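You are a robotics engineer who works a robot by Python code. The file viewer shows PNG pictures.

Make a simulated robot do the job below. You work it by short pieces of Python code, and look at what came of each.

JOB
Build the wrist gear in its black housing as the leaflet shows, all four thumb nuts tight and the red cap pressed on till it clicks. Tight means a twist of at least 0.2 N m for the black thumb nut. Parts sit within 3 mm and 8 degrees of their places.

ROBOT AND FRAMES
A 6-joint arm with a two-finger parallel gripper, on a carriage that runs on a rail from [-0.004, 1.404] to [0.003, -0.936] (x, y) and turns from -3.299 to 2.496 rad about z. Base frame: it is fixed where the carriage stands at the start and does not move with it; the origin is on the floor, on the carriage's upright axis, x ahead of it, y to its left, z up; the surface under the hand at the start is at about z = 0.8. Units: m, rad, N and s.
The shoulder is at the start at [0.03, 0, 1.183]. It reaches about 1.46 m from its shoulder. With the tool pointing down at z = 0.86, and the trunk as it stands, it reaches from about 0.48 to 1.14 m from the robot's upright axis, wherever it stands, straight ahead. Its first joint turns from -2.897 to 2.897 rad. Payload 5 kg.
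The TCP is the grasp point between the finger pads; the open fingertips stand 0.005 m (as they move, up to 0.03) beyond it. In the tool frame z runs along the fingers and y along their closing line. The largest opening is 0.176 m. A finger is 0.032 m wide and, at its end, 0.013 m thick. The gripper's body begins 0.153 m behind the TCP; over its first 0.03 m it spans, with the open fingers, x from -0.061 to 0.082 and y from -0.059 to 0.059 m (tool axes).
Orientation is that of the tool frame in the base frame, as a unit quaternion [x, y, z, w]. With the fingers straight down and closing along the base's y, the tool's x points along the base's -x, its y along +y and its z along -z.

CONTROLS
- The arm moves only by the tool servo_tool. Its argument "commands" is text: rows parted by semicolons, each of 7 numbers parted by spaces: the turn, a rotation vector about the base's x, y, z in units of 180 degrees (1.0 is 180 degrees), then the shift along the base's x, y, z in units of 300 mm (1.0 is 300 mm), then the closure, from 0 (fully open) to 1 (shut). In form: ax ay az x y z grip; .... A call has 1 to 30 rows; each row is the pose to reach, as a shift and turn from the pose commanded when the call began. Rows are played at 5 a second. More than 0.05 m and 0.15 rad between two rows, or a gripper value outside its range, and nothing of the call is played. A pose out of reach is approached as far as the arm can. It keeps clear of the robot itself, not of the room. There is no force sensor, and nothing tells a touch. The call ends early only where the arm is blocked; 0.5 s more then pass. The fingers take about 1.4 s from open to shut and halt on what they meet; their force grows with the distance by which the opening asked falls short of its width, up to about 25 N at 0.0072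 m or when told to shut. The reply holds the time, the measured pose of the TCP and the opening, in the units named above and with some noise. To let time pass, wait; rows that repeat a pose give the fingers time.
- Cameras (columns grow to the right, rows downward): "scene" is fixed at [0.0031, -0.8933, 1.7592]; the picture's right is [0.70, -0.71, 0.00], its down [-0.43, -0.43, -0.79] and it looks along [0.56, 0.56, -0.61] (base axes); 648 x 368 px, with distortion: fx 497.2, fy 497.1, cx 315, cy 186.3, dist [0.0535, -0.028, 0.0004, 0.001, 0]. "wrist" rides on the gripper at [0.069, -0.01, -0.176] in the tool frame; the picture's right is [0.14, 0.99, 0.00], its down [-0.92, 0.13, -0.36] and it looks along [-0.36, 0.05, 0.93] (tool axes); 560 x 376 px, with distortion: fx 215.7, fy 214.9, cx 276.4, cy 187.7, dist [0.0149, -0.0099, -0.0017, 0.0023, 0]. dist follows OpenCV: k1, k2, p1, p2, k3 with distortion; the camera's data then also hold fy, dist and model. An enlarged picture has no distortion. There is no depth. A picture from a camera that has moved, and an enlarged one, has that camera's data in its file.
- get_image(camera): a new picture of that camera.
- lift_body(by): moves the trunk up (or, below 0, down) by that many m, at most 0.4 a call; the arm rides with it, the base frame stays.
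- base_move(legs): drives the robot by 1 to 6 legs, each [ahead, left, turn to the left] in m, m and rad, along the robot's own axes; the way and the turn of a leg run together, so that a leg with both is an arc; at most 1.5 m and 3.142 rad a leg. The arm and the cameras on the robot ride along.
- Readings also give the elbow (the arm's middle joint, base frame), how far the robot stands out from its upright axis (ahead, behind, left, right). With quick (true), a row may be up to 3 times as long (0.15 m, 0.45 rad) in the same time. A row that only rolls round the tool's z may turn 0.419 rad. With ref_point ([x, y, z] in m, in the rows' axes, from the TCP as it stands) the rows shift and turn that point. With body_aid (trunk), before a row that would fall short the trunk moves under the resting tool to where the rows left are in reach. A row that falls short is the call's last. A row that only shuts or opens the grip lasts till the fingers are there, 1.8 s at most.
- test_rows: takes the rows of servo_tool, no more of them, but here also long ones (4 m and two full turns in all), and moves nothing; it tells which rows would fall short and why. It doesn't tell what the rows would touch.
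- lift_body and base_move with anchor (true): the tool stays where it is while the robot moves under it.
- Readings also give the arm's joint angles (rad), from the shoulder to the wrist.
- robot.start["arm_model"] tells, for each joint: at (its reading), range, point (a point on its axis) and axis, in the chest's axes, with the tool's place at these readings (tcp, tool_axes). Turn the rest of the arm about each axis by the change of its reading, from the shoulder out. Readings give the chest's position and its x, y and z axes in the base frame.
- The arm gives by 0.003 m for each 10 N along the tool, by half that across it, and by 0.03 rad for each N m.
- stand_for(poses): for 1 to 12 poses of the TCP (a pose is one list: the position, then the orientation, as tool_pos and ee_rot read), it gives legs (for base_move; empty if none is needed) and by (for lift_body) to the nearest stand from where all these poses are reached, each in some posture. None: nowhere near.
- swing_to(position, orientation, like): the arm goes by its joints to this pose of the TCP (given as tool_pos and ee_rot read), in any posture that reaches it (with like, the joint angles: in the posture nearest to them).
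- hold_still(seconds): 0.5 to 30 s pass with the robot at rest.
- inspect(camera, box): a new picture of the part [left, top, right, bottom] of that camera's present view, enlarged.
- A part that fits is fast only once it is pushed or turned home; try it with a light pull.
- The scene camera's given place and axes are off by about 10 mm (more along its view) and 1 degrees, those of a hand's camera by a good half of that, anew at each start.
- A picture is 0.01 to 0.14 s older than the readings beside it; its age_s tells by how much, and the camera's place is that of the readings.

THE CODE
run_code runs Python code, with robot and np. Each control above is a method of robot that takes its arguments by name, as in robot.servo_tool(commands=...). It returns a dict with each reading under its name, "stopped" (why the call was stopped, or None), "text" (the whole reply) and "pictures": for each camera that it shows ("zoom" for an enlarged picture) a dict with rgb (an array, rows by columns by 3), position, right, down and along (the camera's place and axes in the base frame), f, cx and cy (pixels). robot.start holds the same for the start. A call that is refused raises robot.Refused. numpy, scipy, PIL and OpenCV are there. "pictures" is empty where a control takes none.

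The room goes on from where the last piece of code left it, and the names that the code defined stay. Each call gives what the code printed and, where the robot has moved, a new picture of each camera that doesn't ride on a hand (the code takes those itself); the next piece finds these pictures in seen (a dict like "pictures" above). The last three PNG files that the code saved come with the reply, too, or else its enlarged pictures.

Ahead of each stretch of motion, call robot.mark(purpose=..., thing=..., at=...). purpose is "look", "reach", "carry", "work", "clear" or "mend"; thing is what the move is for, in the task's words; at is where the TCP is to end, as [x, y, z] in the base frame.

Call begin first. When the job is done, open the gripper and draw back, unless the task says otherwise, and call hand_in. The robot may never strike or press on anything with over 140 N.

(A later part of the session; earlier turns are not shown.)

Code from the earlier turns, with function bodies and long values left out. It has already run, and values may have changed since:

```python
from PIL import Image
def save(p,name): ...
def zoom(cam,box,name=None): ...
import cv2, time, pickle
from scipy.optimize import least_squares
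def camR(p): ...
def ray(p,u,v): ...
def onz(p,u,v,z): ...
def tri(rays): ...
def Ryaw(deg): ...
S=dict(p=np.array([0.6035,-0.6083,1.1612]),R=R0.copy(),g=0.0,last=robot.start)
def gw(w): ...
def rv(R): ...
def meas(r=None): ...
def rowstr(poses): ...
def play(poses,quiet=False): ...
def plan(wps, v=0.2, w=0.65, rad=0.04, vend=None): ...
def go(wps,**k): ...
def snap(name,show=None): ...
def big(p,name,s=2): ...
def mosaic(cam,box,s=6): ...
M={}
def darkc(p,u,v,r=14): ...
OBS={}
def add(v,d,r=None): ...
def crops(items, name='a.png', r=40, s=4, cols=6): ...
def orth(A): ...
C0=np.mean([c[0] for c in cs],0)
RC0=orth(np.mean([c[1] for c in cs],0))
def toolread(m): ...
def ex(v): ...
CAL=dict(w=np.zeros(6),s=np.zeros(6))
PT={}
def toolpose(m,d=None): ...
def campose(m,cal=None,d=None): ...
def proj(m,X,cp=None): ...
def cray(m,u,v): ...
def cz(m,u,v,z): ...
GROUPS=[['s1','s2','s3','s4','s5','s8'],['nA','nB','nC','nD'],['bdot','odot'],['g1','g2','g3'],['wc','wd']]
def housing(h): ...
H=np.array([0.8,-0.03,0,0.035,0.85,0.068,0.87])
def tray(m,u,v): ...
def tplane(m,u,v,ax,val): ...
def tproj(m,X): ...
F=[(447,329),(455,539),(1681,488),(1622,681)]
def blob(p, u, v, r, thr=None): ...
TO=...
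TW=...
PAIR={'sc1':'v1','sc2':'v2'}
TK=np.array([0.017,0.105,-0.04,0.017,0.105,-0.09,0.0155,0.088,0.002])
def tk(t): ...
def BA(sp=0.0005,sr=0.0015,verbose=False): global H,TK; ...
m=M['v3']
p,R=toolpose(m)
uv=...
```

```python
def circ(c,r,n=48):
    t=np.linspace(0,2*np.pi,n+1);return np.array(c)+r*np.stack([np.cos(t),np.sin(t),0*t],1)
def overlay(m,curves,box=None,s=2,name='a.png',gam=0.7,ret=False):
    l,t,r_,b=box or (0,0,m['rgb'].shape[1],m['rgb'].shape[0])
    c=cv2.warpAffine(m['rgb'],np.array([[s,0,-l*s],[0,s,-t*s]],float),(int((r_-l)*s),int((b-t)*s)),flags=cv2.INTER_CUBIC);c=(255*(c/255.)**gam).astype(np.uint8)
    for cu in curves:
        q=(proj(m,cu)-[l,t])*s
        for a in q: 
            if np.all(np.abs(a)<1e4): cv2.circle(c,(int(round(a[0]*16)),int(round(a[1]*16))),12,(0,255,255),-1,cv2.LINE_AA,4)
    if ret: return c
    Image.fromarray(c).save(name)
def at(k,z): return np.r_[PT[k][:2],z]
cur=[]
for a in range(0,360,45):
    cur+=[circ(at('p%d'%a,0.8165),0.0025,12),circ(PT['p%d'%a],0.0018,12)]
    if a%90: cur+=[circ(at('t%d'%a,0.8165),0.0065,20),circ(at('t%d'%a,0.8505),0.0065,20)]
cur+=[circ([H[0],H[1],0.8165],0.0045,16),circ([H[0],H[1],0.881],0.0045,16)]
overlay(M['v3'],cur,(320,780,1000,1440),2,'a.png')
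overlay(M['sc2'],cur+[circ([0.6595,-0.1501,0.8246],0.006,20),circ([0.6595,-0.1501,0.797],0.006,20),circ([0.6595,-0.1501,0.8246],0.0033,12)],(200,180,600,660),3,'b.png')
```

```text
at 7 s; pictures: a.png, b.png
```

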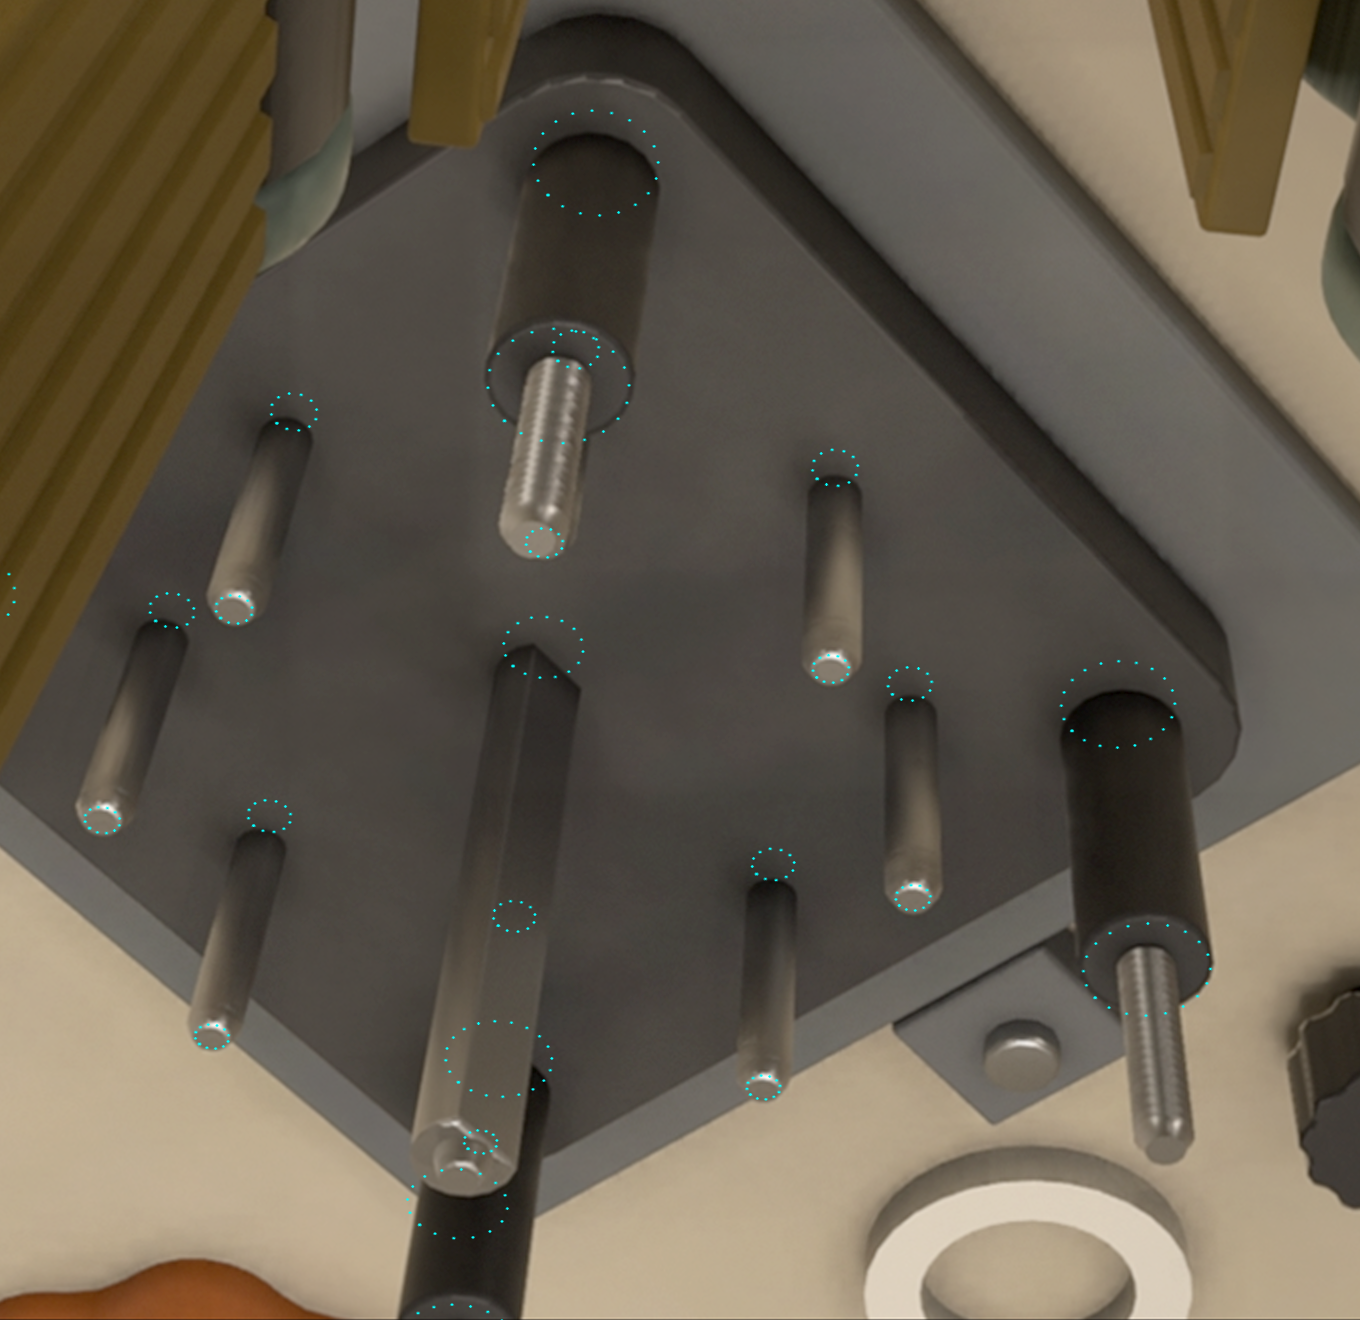

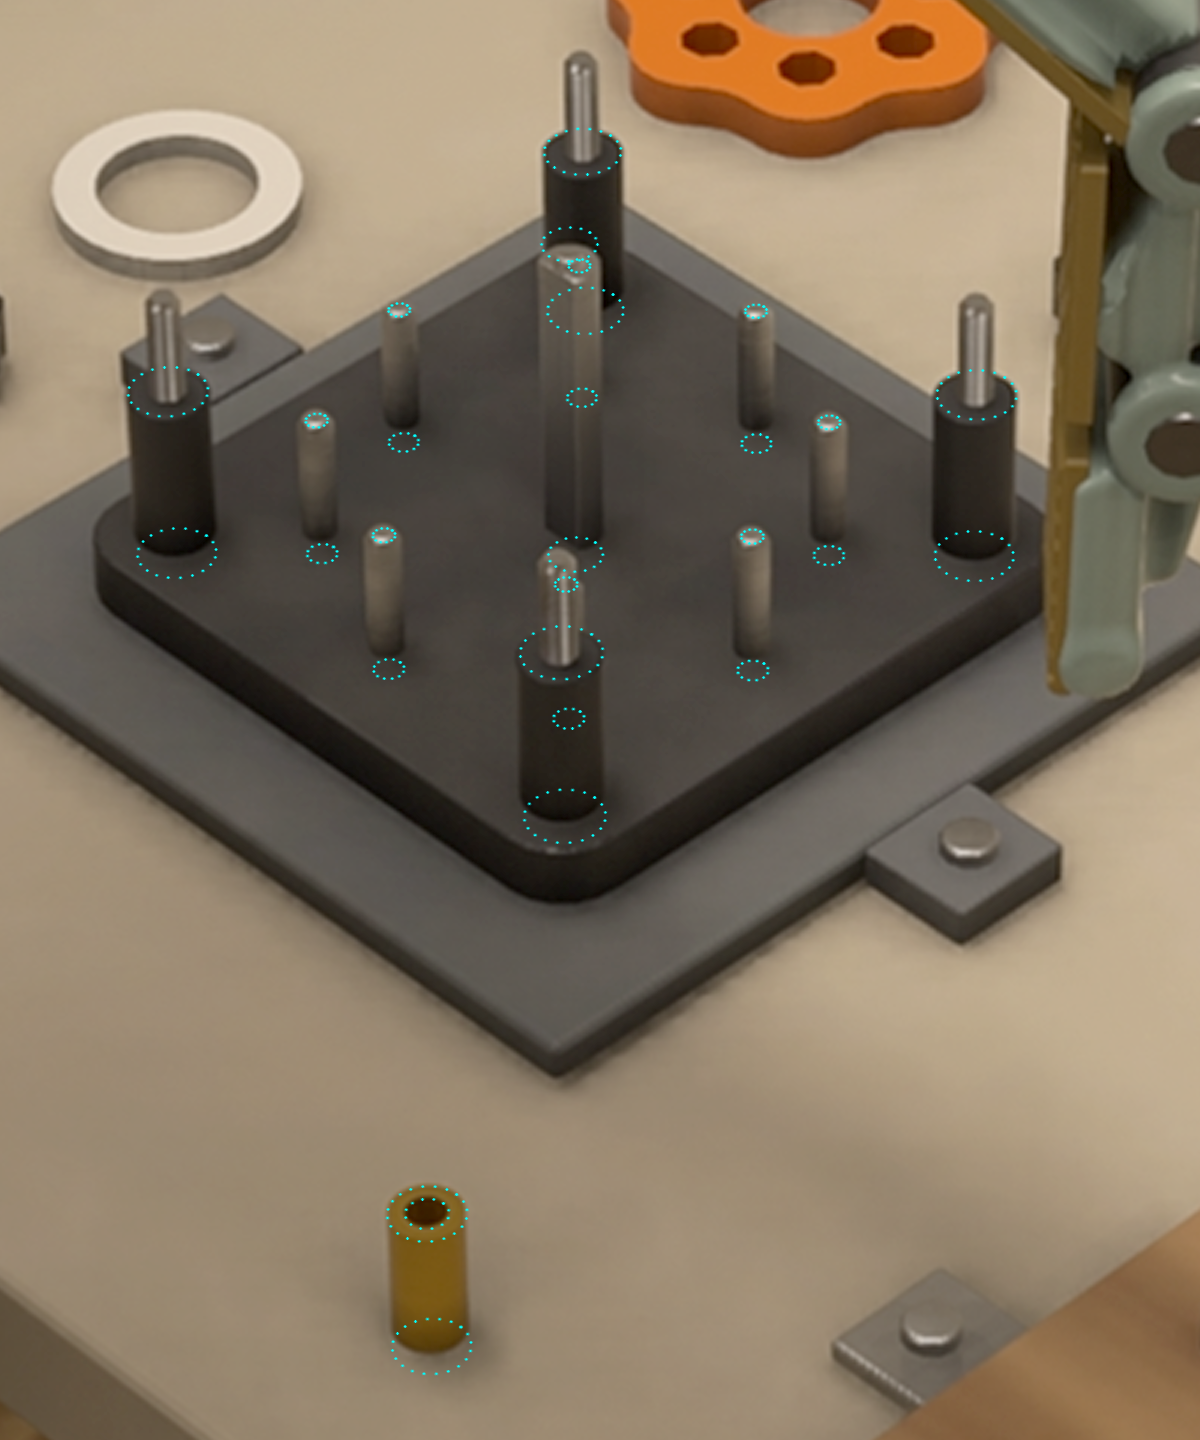

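```python
OBS['v1'].pop('s8',None) if False else None
def xh(yaw): return Ryaw(yaw)[:,0]
BIAS=np.array([0.001,-0.0002,0.0005])
s8=np.array([0.7359,-0.1428,0.844])-0.004*xh(45)-BIAS
robot.mark(purpose='reach',thing='brass sleeve',at=s8.tolist())
r=go([([s8[0],s8[1],0.868],None,None),(s8,None,None)],v=0.1,rad=0.012)
def look(name,box=[228,140,321,202]):
    M[name]=mosaic('wrist',box);m=M[name];p,R=toolpose(m);print(name,'pose err',((p-m['cp'])*1e3).round(2),(rv(R@m['cR'].T)*1e3).round(1),'w',m['w']);return m
m=look('g',[215,140,340,225]);big(m,'a.png')
```

```text
t 9.0 cmd [ 0.7377 -0.1398  0.8435] err mm [ 0.1716 -0.0284 -1.2   ] rot mrad [ 4.4598 -0.317   0.4926] w 0.0314
g pose err [ 1.63  2.35 -0.52] [ 5.8 -0.5  1.7] w 0.0314
at 9 s; pictures: scene, a.png
```

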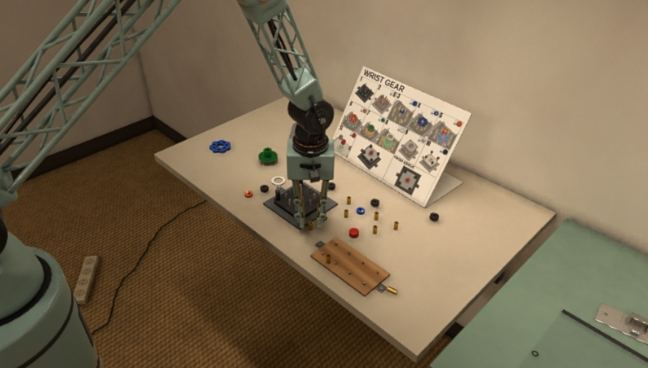

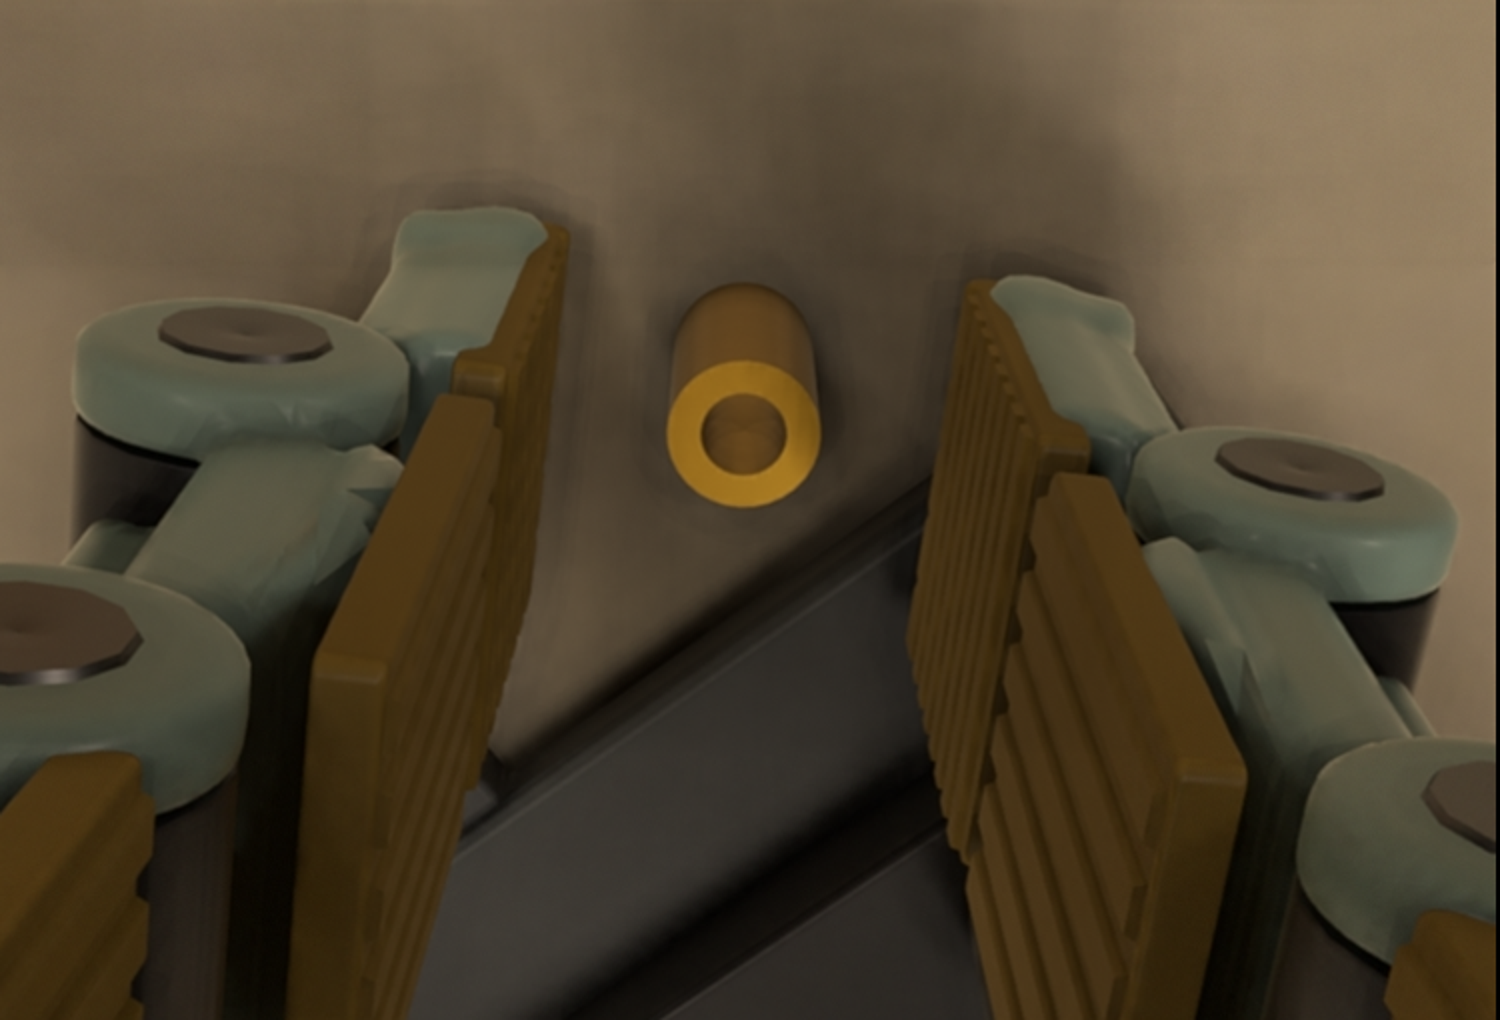

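```python
from scipy.ndimage import map_coordinates, gaussian_filter
def edgefit(m,fn,x0,pr=None,win=(8,4,2.5),arc=None,verbose=False):
    # fn(x)->Nx3 closed-curve points (or list of curves); fit x to colour edges
    pr=pr or (lambda X:proj(m,X))
    im=np.sqrt(gaussian_filter(m['rgb'].astype(float),(0.7,0.7,0))+4);x=np.array(x0,float)
    def cv_(x):
        c=fn(x);return c if isinstance(c,list) else [c]
    for w in win:
        Q=[];N=[]
        for c in cv_(x):
            q=pr(c);t=np.gradient(q,axis=0);Q.append(q);N.append(np.stack([t[:,1],-t[:,0]],1)/np.linalg.norm(t,axis=1)[:,None])
        q=np.vstack(Q);n=np.vstack(N);s=np.arange(-w-1,w+1.01,0.25)
        P=q[:,None]+n[:,None]*s[None,:,None]
        pf=np.stack([map_coordinates(im[...,c],[P[...,1],P[...,0]],order=1,mode='nearest') for c in range(3)],-1)
        g=np.linalg.norm(pf[:,4:]-pf[:,:-4],axis=2);sc=s[2:-2];g=gaussian_filter(g,(0,1.5))
        i=g.argmax(1);gm=g.max(1);ok=(i>0)&(i<len(sc)-1)&(gm>0.08);tg=q+n*sc[i][:,None];wt=np.sqrt(np.clip(gm/np.median(gm),0,1))*ok
        f=lambda x:((np.vstack([pr(c) for c in cv_(x)])-tg)*n).sum(1)*wt
        x=least_squares(f,x,loss='cauchy',f_scale=0.5,x_scale=1e-3).x
    e=f(x)[ok]
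    if verbose: print('fit n',ok.sum(),'/',len(ok),'med',np.median(np.abs(e)).round(2),'inl',(np.abs(e)<0.8).sum())
    return x
def tcirc(m,c,r,free='xyz',**k):
    if free=='xyz': return edgefit(m,lambda x:circ(x,r,72),c,lambda X:tproj(m,X),**k)
    if free=='xyr': return edgefit(m,lambda x:circ([x[0],x[1],c[2]],x[2],72),[c[0],c[1],r],lambda X:tproj(m,X),**k)
c=tplane(m,372,217,2,0.0185);print(c,tcirc(m,c,0.006,verbose=True),tcirc(m,c,0.006,'xyr'),tcirc(m,c,0.0033,'xyr'))
robot.mark(purpose='reach',thing='brass sleeve',at=S['p'].tolist())
def grip(g,n=1): return play([(S['p'],S['R'],g)]*n)
grip(1.0)
m=look('g',[228,140,321,202]);big(m,'a.png')
```

```text
fit n 72 / 73 med 0.01 inl 71
[ 0.0034 -0.0005  0.0185] [ 0.0034 -0.0006  0.0183] [ 0.0034 -0.0005  0.006 ] [ 0.0034 -0.0005  0.0033]
t 9.7 cmd [ 0.7377 -0.1398  0.8435] err mm [ 0.1716 -0.0284 -1.2   ] rot mrad [ 4.4598 -0.317   0.4926] w 0.0119
g pose err [ 1.69  2.23 -0.51] [ 5.7 -0.8  1.7] w 0.0119
at 10 s; pictures: scene, a.png
```

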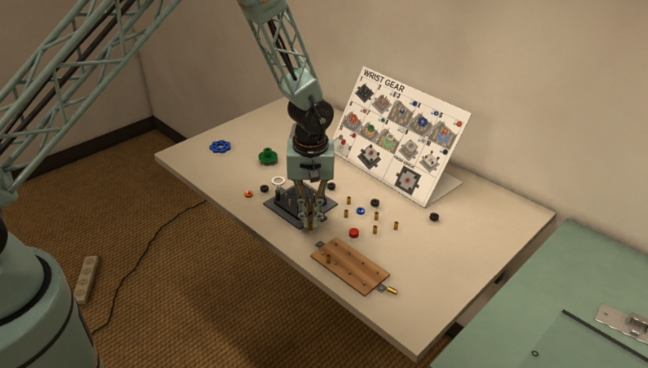

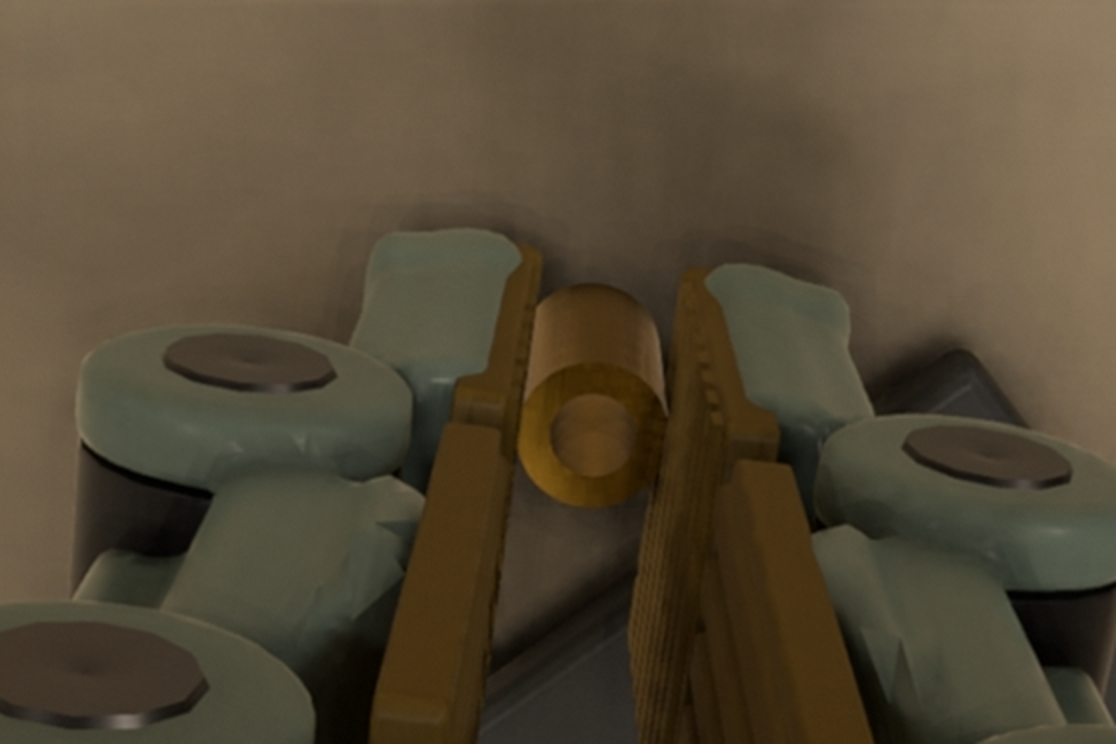

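```python
def arc(c,r,a0,a1,n=24):
    t=np.radians(np.linspace(a0,a1,n));return np.array(c)+r*np.stack([np.cos(t),np.sin(t),0*t],1)
def sleeve_in_hand(m,c0,show=None):
    top=edgefit(m,lambda x:[circ(x,0.0033,48),arc(x,0.006,-70,70),arc(x,0.006,110,250)],c0,lambda X:tproj(m,X),win=(8,4,2))
    bot=edgefit(m,lambda x:arc([x[0],x[1],top[2]+0.024],0.006,-65,65,40),top[:2],lambda X:tproj(m,X),win=(6,3,2))
    bot=np.r_[bot,top[2]+0.024];print('top',(top*1e3).round(2),'bot',(bot*1e3).round(2));return top,bot
top,bot=sleeve_in_hand(m,[0.0034,0,0.0185])
def tcp_for(X,R,c): return np.array(X)-R@np.array(c)
R=Ryaw(45);T=tcp_for(at('p225',0.878),R,bot)
robot.mark(purpose='carry',thing='brass sleeve',at=tcp_for(at('p225',0.823),R,bot).tolist())
go([([S['p'][0],S['p'][1],T[2]+0.004],None,None),(T-BIAS,R,None)],v=0.15,rad=0.03)
m=look('h',[170,110,380,270]);save(m,'a.png')
```

```text
top [ 3.04 -0.12 19.29] bot [ 3.12 -0.29 43.29]
t 11.7 cmd [ 0.7608 -0.0716  0.9208] err mm [-0.1152 -0.2194 -0.7913] rot mrad [1.8473 0.7652 0.4926] w 0.0119
h pose err [ 0.98 -0.07 -0.4 ] [3.8 1.1 4.7] w 0.0119
at 12 s; pictures: scene, a.png
```

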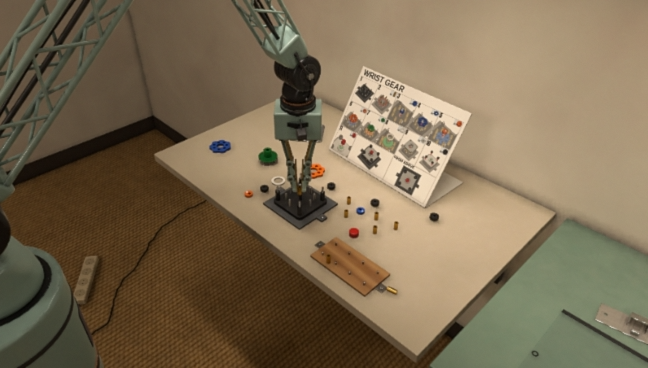

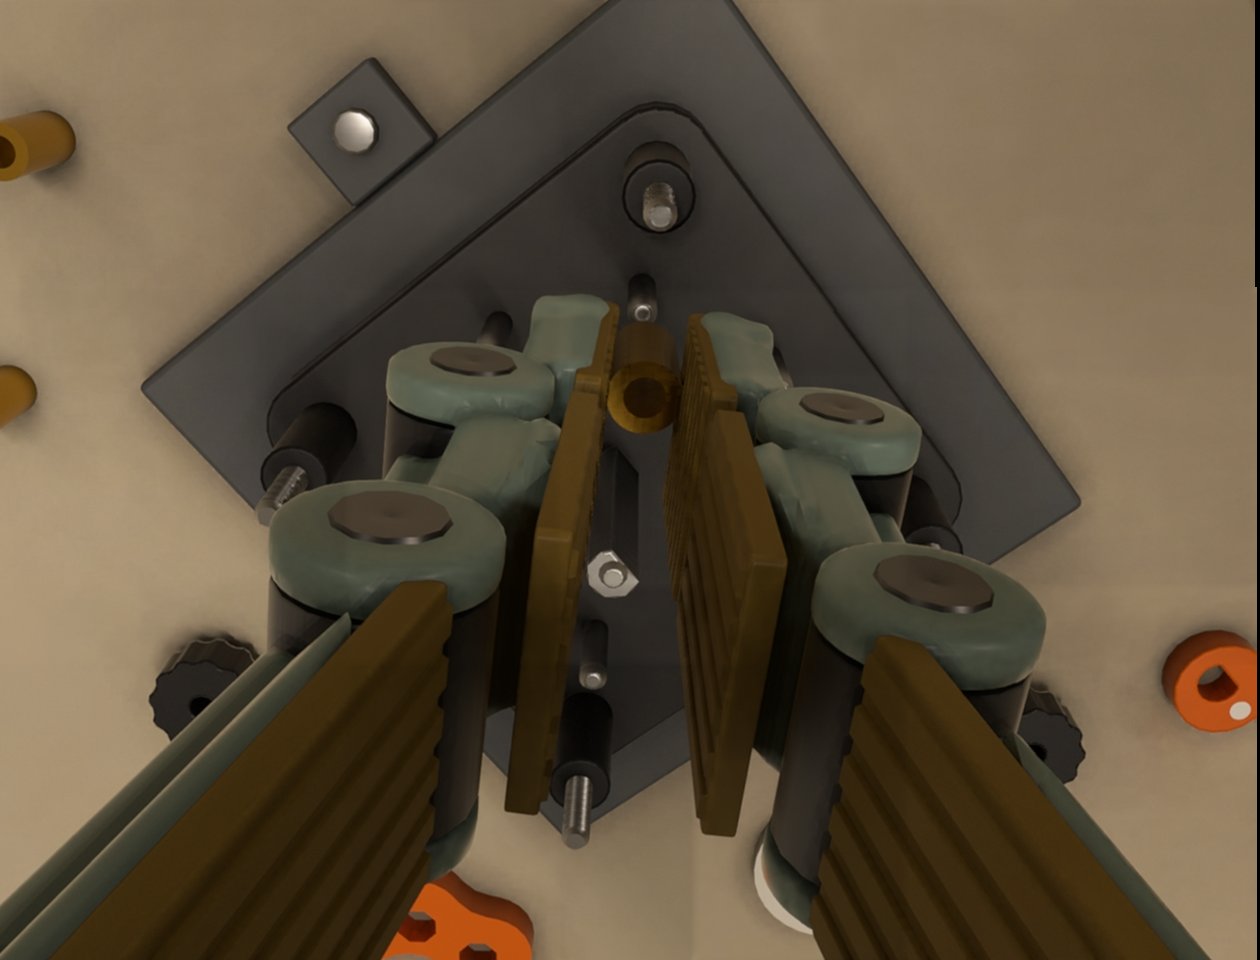

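```python
M['v4']=M['h']
add('v4',dict(odot=(1240,710)),r=17)
add('v4',dict(p225=(642.5,312.5),t225=(659.5,216),p45=(593,679),t45=(574.5,839.5),knob=(612,577),bH=(353.5,131)))
add('v3',dict(knob=(549,1361),bH2=(830,1310)));add('v2',dict(knob=(906,1077),bH=(716,679),bH2=(1119,1099)));add('v1',dict(knob=(1142,894),bH=(870,698),bH2=(1291,852)));add('sc1',dict(bH=(523,399)))
crops([(v+k,M[v],*OBS[v][k]) for v in ('v4','v3','v2','v1','sc1') for k in OBS[v] if v=='v4' or k in('knob','bH','bH2')],r=24,s=5)
BA();print(PT['knob'],PT['bH'],PT['bH2'])
```

```text
v1 rms 0.41 {} [ 0.36 -0.15  0.46  0.44 -0.33  0.23]
sc1 rms 0.39 {} 
v2 rms 0.50 {'knob': [-0.3, -2.5]} [ 0.02  0.21 -0.26 -0.81 -0.36 -0.01]
v3 rms 0.69 {} [-0.17  0.39 -0.5   0.83  1.77  0.55]
v4 rms 0.50 {} [-0.21 -0.46  0.3  -0.33 -0.82 -1.18]
w [-5.08  1.06  1.83  3.84  3.    5.55] +- [0.49 0.28 1.7  1.08 1.46 0.99]
s [ 8.16  0.16 -2.8  -4.6   0.39 12.39] +- [2.14 2.29 2.67 1.05 1.2  1.26]
H [ 0.7901 -0.0435  0.0054  0.0421  0.8434  0.0662  0.8685] [0.62 0.63 1.33 0.12 1.94 0.19 1.9 ]
TK [ 0.0167  0.1062 -0.0407  0.0167  0.1075 -0.0908  0.0157  0.0879  0.0023]
[ 0.7907 -0.043   0.8757] [ 0.7905 -0.1358  0.8099] [0.7902 0.0495 0.8089]
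at 12 s; pictures: a.png
```

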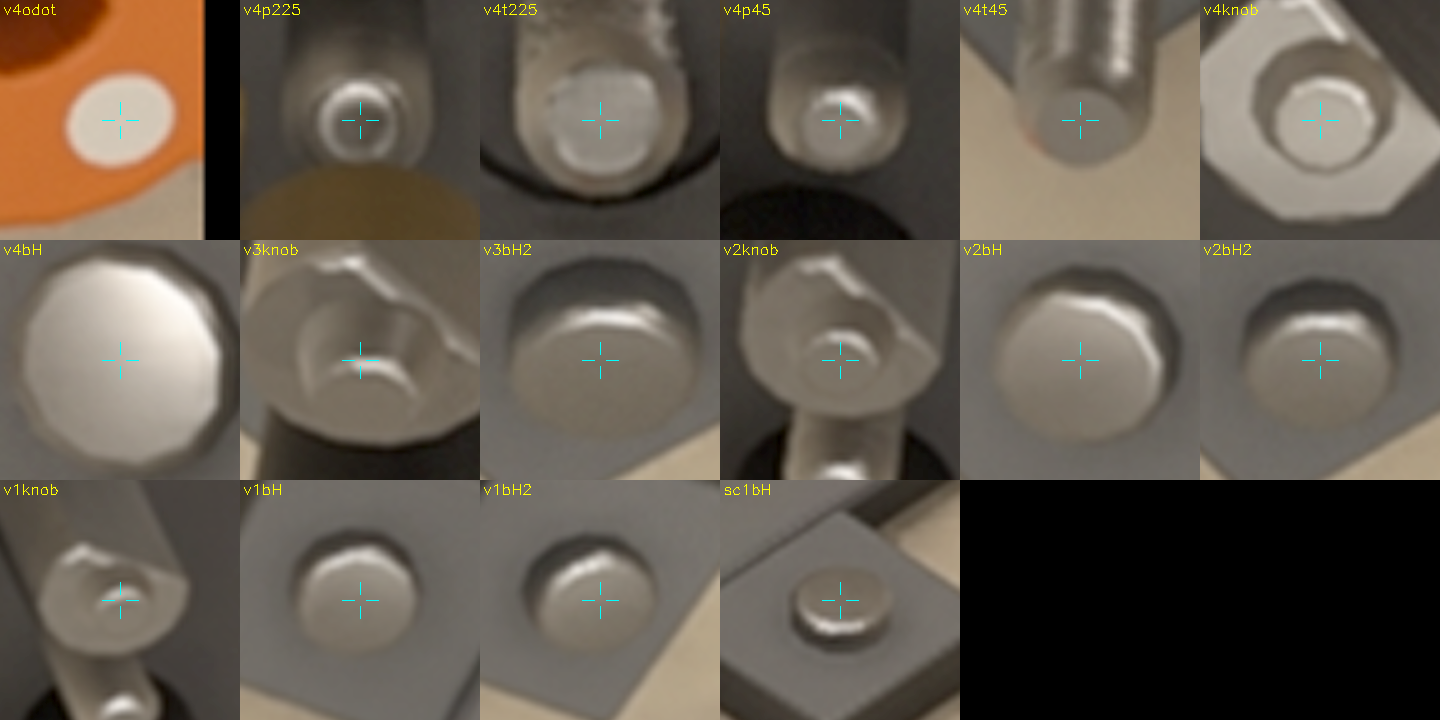

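```python
add('v3',dict(knob=(548.7,1367),bH2=(830.5,1313)));add('v2',dict(knob=(906.8,1077.5),bH=(716,680),bH2=(1118.6,1100.5)));add('v1',dict(knob=(1142,896),bH=(869.3,699),bH2=(1290.5,853)));add('sc1',dict(bH=(523.3,398.3)))
add('v4',dict(knob=(612.8,577.6),p225=(642.3,313),t225=(660.5,216),p45=(593,680.5),t45=(574.7,840.5)))
GROUPS.append(['bH','bH2'])
BA();print(PT['knob'],PT['bH'],PT['bH2'])
def HW(X):
    X=np.array(X,float);c,s=np.cos(H[2]),np.sin(H[2]);return np.stack([H[0]+c*X[...,0]-s*X[...,1],H[1]+s*X[...,0]+c*X[...,1],X[...,2]],-1)
def seg(a,b,n=20): return np.linspace(np.array(a,float),np.array(b,float),n)
def fmask(m,w=None,extra=()):
    w=m['w'] if w is None else w
    mk=np.zeros(m['rgb'].shape[:2],np.uint8)
    y2=w/2+0.0193;dz=np.sqrt(max(0.1**2-(y2-0.041)**2,0))-0.1;dz=dz if w>0.03 else -0.0005
    for s in (-1,1):
        B=[[(x,s*y,z+dz) for x in (-.0175,.0175) for y in (w/2-.001,w/2+.015) for z in (-0.02,0.031)],
           [(x,s*y,z+dz) for x in (-.0185,.0185) for y in (w/2-.001,w/2+.031) for z in (-0.079,-0.004)],
           [(x,s*y,z) for x in (-.0185,.0185) for y,z in ((y2-.016,-0.066+dz),(y2+.013,-0.066+dz),(0.02,-0.14),(0.06,-0.14))]]
        for b in B: cv2.fillConvexPoly(mk,cv2.convexHull(tproj(m,np.array(b)).clip(-2e4,2e4).astype(np.int32)),1)
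    for b in extra: cv2.fillConvexPoly(mk,cv2.convexHull(tproj(m,np.array(b)).astype(np.int32)),1)
    mk[:4]=1;mk[-4:]=1;mk[:,:4]=1;mk[:,-12:]=1
    return cv2.dilate(mk,np.ones((7,7),np.uint8))
def edges(m,curves,pr,w,mask=None):
    if 'im' not in m: m['im']=np.sqrt(gaussian_filter(m['rgb'].astype(np.float32),(0.7,0.7,0))+4)
    im=m['im'];Q=[];N=[]
    for c in curves:
        q=pr(c);t=np.gradient(q,axis=0);Q.append(q);N.append(np.stack([t[:,1],-t[:,0]],1)/np.linalg.norm(t,axis=1)[:,None])
    q=np.vstack(Q);n=np.vstack(N);s=np.arange(-w-1,w+1.01,0.25);P=q[:,None]+n[:,None]*s[None,:,None]
    pf=np.stack([map_coordinates(im[...,c],[P[...,1],P[...,0]],order=1,mode='nearest') for c in range(3)],-1)
    g=gaussian_filter(np.linalg.norm(pf[:,4:]-pf[:,:-4],axis=2),(0,1.5));sc=s[2:-2];i=g.argmax(1);gm=g.max(1)
    ok=(i>0)&(i<len(sc)-1)&(gm>0.15)&(q[:,0]>5)&(q[:,1]>5)&(q[:,0]<im.shape[1]-14)&(q[:,1]<im.shape[0]-8)
    if mask is not None: ok&=map_coordinates(mask,[q[:,1],q[:,0]],order=0,cval=1)==0
    return q+n*sc[i][:,None],n,ok
cur=[HW(seg(a,b,60)) for a,b in [((-.08,-.08,.8055),(.08,-.08,.8055)),((.08,-.08,.8055),(.08,.08,.8055)),((.08,.08,.8055),(-.08,.08,.8055)),((-.08,.08,.8055),(-.08,-.08,.8055))]]
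for a in range(0,360,45):
    cur+=[circ(at('p%d'%a,H[4]-0.024),0.0029,12),circ(PT['p%d'%a],0.0016,12)]
    if a%90: cur+=[circ(at('t%d'%a,H[4]-0.024),0.0065,20),circ(at('t%d'%a,H[4]+0.006),0.0065,20)]
m=M['v4'];overlay(m,cur,(120,0,1120,880),1.6,'a.png')
top,bot=sleeve_in_hand(m,top);p,R=toolpose(m);print('sleeve bottom - pin',(p+R@bot-PT['p225'])*1e3,(p-m['cp'])*1e3)
```

```text
v1 rms 0.36 {} [ 0.37 -0.14  0.48  0.37 -0.39  0.24]
sc1 rms 0.39 {} 
v2 rms 0.41 {} [ 0.01  0.22 -0.17 -0.8  -0.47 -0.11]
v3 rms 0.64 {'wd': [-1.8, -0.7]} [-0.21  0.42 -0.44  0.74  1.35  0.36]
v4 rms 0.31 {} [-0.17 -0.52  0.14 -0.22 -0.25 -0.82]
w [-5.11  0.97  1.82  3.47  3.19  5.36] +- [0.49 0.28 1.7  1.07 1.43 0.99]
s [ 8.73  0.5  -3.08 -4.55  0.54 12.49] +- [2.13 2.29 2.67 1.04 1.19 1.25]
H [ 0.79   -0.0435  0.0055  0.0421  0.8435  0.0662  0.8686] [0.62 0.63 1.33 0.12 1.93 0.19 1.9 ]
TK [ 0.0168  0.1062 -0.0408  0.0167  0.1074 -0.0909  0.0157  0.0879  0.0023]
[ 0.79   -0.0436  0.8774] [ 0.7903 -0.1358  0.8106] [0.7896 0.0486 0.8106]
top [ 3.05 -0.11 19.32] bot [ 3.11 -0.36 43.32]
sleeve bottom - pin [-0.755  -1.0871 33.7205] [ 0.8103 -0.5847 -0.2583]
at 12 s; pictures: a.png
```

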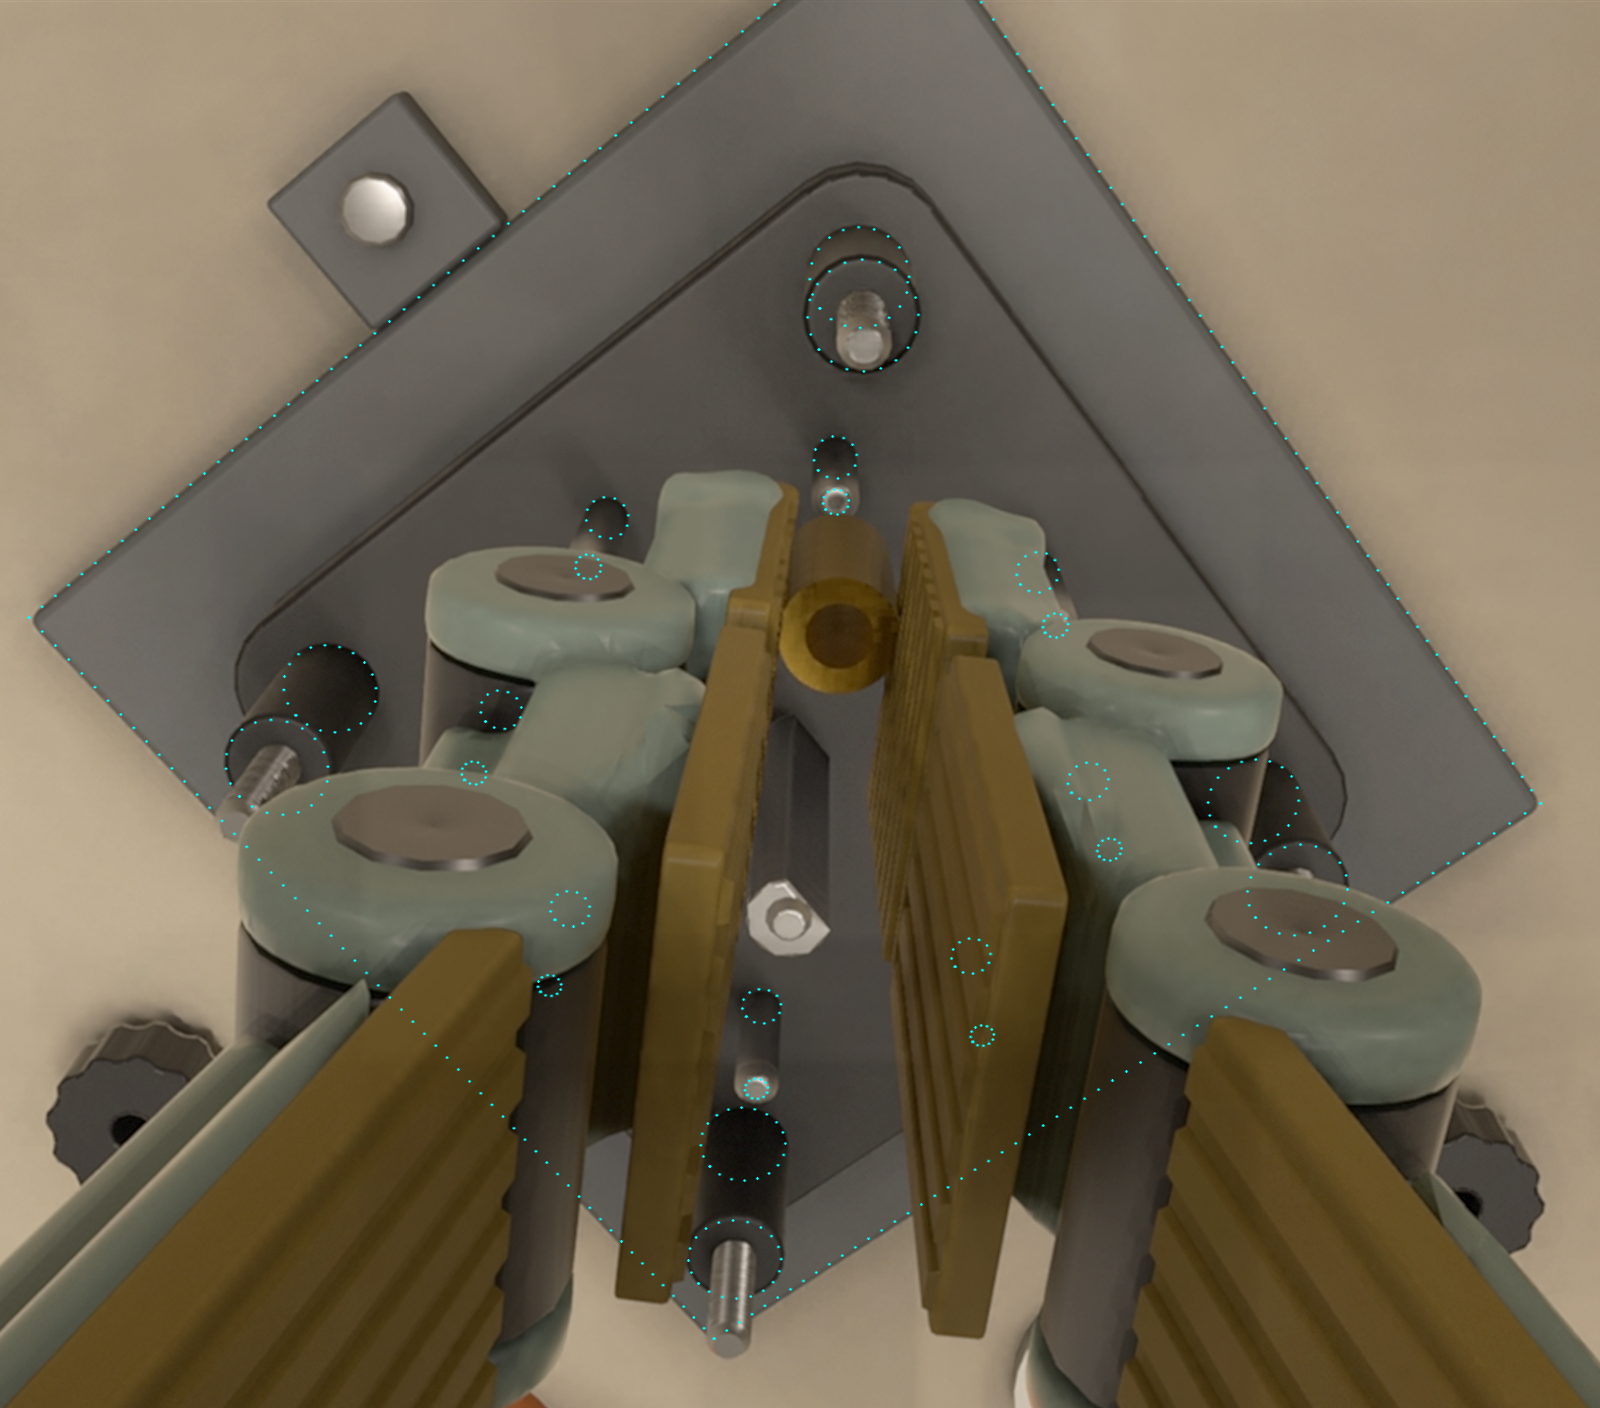

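```python
PL=np.array([0.0798,0.8052]);PLACED=set();STAGE=dict(lid=False,pins=True)
def plate_curves(o,pl=None):
    a,z=PL if pl is None else pl;out=[];c,s=np.cos(H[2]),np.sin(H[2]);ol=np.array([c*(o[0]-H[0])+s*(o[1]-H[1]),-s*(o[0]-H[0])+c*(o[1]-H[1])])
    for sg in (-1,1):
        if sg*ol[0]<0.078: out.append(HW(seg((sg*a,-.075,z),(sg*a,.075,z),60)))
        if sg*ol[1]<0.078: out+=[HW(seg((-.075,sg*a,z),(-.016,sg*a,z),25)),HW(seg((.016,sg*a,z),(.075,sg*a,z),25))]
    return out
def hcurves(o):
    cur=plate_curves(o)
    if not STAGE['lid']:
        for a in range(45,360,90): cur+=[circ(at('t%d'%a,H[4]+0.006),0.0065,30)]
    for k in PLACED:
        cur+=[circ(at(k,H[4]),0.006,30)]
    return cur
E=[]
for v in ('v1','v2','v3','v4'):
    m=M[v];o=campose(m)[0];E.append((m,o)+edges(m,plate_curves(o),lambda X:proj(m,X),4,fmask(m)))
def f(pl): return np.concatenate([(((np.vstack([proj(m,c) for c in plate_curves(o,pl)])-tg)*n).sum(1))[ok] for m,o,tg,n,ok in E])
s=least_squares(f,PL,loss='cauchy',f_scale=0.5,x_scale=1e-3);PL=s.x;print(PL,np.median(np.abs(s.fun)),len(s.fun))
def pnp(m,extra=(),curves=None,show=None,wins=(12,6,3,2.5)):
    mk=fmask(m,extra=extra);d=np.zeros(6);cur=curves or hcurves(campose(m,d=d)[0]);X=np.vstack(cur)
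    for w in wins:
        tg,n,ok=edges(m,cur,lambda X:proj(m,X,campose(m,d=d)),w,mk)
        def f(d):
            e=((proj(m,X[ok],campose(m,d=d))-tg[ok])*n[ok]).sum(1);e=np.sign(e)*np.sqrt(np.log1p((e/(w/4))**2))*(w/4)
            return np.r_[e/2.0,d[:3]/0.001,d[3:]/0.0015]
        s=least_squares(f,d,x_scale=1e-3);d=s.x
    e=((proj(m,X[ok],campose(m,d=d))-tg[ok])*n[ok]).sum(1);m['d']=d;p,R=toolpose(m)
    print('pnp n',ok.sum(),'med %.2f'%np.median(np.abs(e)),'d',(d*1e3).round(2),'true-cmd',((p-m['cp'])*1e3).round(2),(rv(R@m['cR'].T)*1e3).round(1))
    if show: overlay(m,cur,None,1.3,show)
    return p,R
for v in ('v2','v3','v4'):
    m=dict(M[v]);print((m['d']*1e3).round(2));p,R=pnp(m)
print((p+R@bot-PT['p225'])*1e3)
```

```text
[0.08   0.8068] 0.18599634273500687 252
[ 0.01  0.22 -0.17 -0.8  -0.47 -0.11]
pnp n 199 med 0.48 d [ 0.51  0.4  -0.21 -1.44  0.26  0.91] true-cmd [ 1.44 -0.46  0.95] [-4.9  6.6  4.9]
[-0.21  0.42 -0.44  0.74  1.35  0.36]
pnp n 77 med 0.25 d [ 0.02  0.56 -0.36 -0.43  0.77  0.81] true-cmd [1.51 0.67 0.75] [ 3.1 -1.3  3.3]
[-0.17 -0.52  0.14 -0.22 -0.25 -0.82]
pnp n 117 med 0.24 d [-0.1  -0.62  0.4  -0.47  0.13 -0.75] true-cmd [ 0.88 -0.68  0.  ] [3.3 1.3 3.9]
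[-0.6969 -1.1979 33.9813]
at 12 s; pictures: none, as the robot has not moved
```

```python
def shift(d,g=None,R=None,**k): return go([(S['p']+np.array(d,float),R,g)],**k)
shift([0.00072,0.00114,-0.031],v=0.08)
m=look('h',[170,110,380,270]);p,R=pnp(m,show='a.png');print((p+R@bot-PT['p225'])*1e3)
M['s']=mosaic('scene',[248,168,356,229]);overlay(M['s'],[circ(p+R@bot,0.006,24),circ(PT['p225'],0.0016,12)],(200,100,420,300),5,'b.png')
```

```text
t 12.8 cmd [ 0.7615 -0.0704  0.8898] err mm [-0.1352  0.2406 -0.0913] rot mrad [-3.6947 -1.5304  0.4926] w 0.0119
h pose err [1.04 0.23 0.43] [-2.9 -3.8  2.7] w 0.0119
pnp n 113 med 0.05 d [ 0.8  -0.37  0.01  0.21 -0.09 -0.24] true-cmd [ 1.84 -0.14  0.45] [-2.7 -3.9  2.4]
[1.1949 0.2263 3.4307]
at 13 s; pictures: scene, a.png, b.png
```

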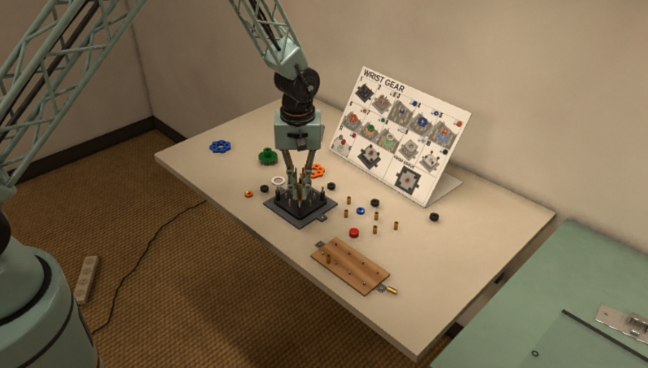

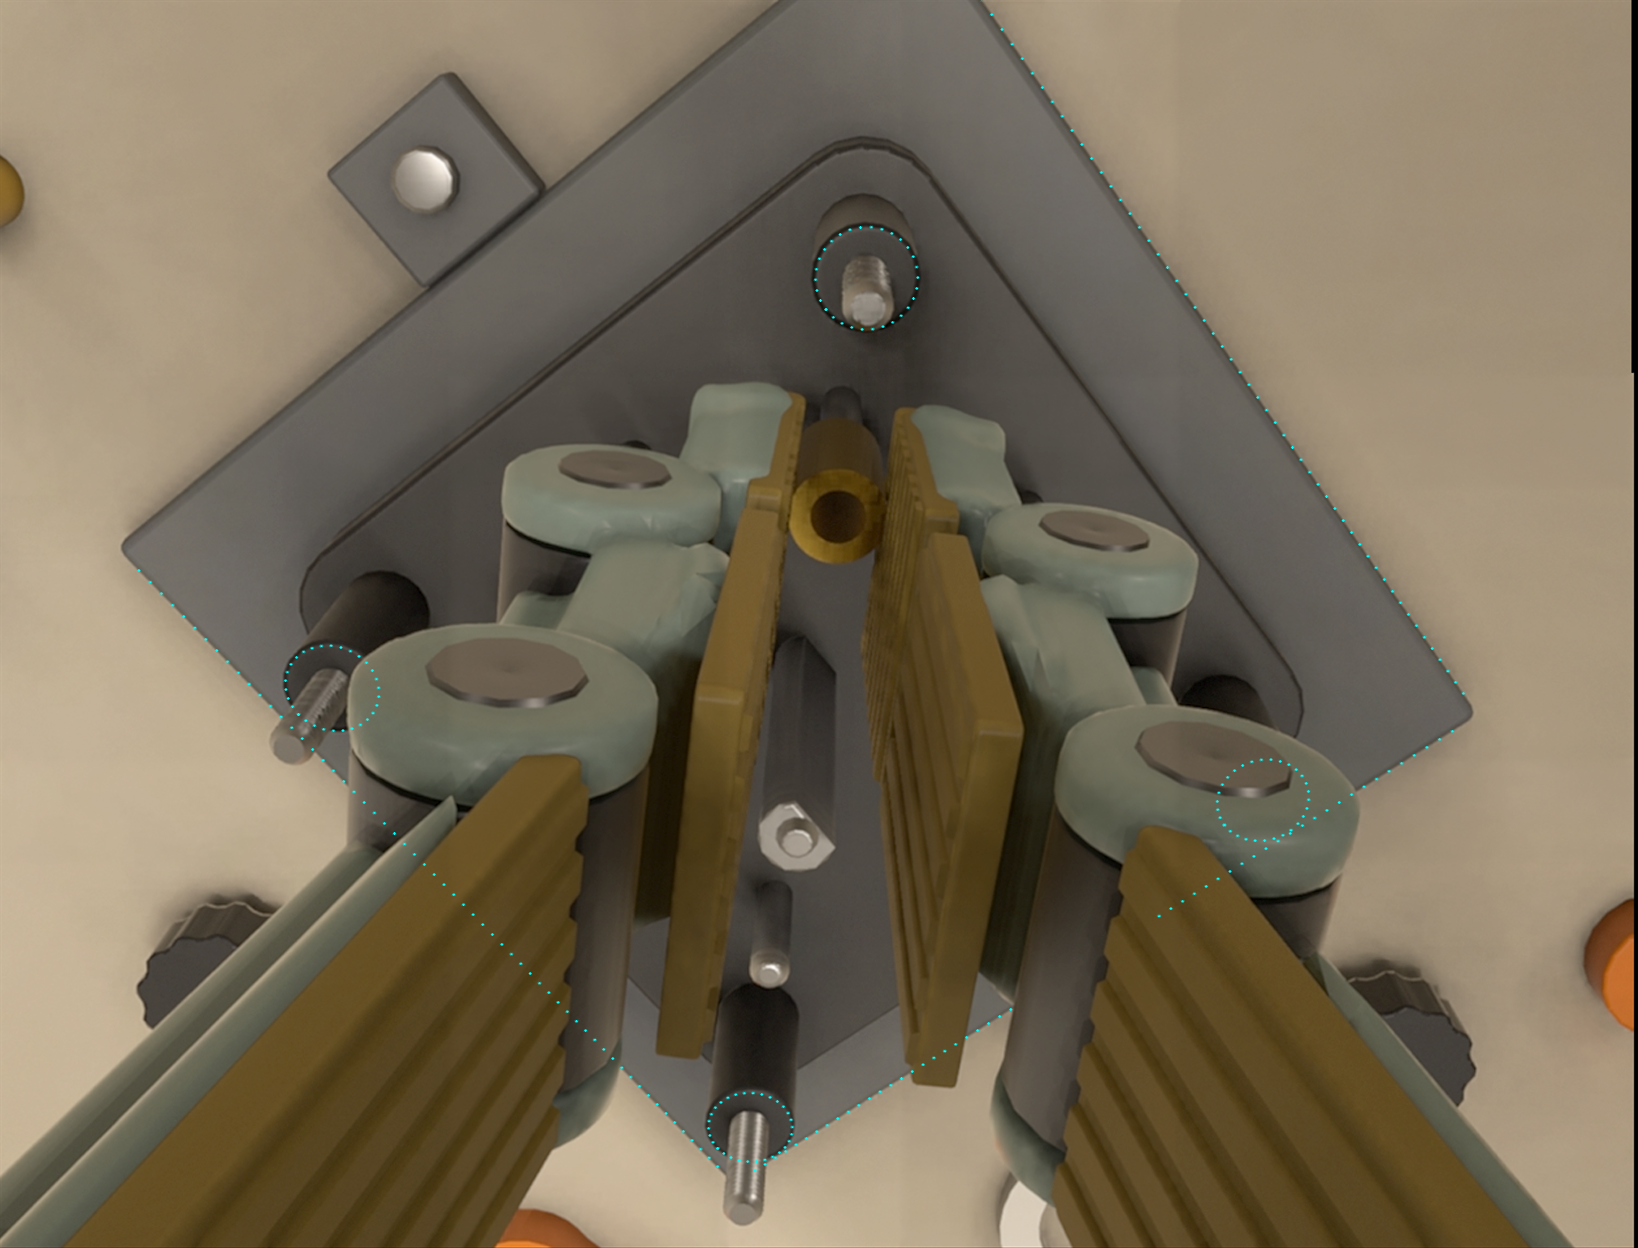

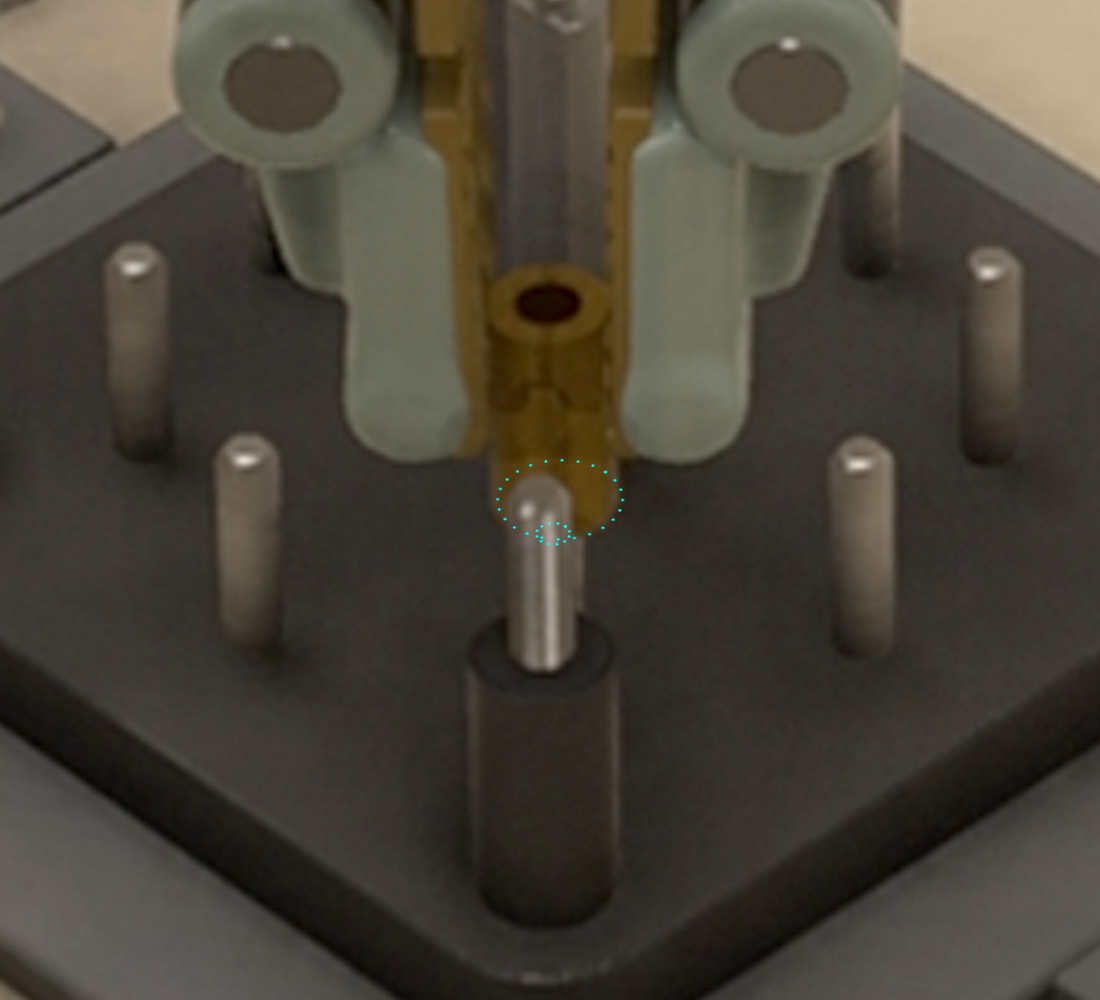

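```python
p0=S['p'].copy()
go([(p0+[-0.001,-0.0002,-0.002],None,None),(p0+[-0.001,-0.0002,-0.0255],None,None)],v=0.035,rad=0.002)
m=look('h',[170,110,380,270]);p,R=pnp(m);t2,b2=sleeve_in_hand(m,top);print((p+R@b2-PT['p225'])*1e3)
M['s']=mosaic('scene',[248,168,356,229]);overlay(M['s'],[],(200,100,420,300),4,'b.png')
```

```text
t 14.3 cmd [ 0.7605 -0.0706  0.8643] err mm [ 0.2648 -0.0594  0.5087] rot mrad [-3.6947 -1.5304  0.4926] w 0.0119
h pose err [1.58 0.44 1.12] [-1.2 -3.5  3. ] w 0.0119
pnp n 94 med 0.02 d [ 0.16 -0.43 -0.31 -0.49 -0.04 -0.17] true-cmd [1.74 0.01 0.8 ] [-1.7 -3.6  2.8]
top [ 3.39 -0.14 18.33] bot [ 3.35 -0.32 42.33]
[ -0.1122   0.078  -20.7238]
at 14 s; pictures: scene, b.png
```

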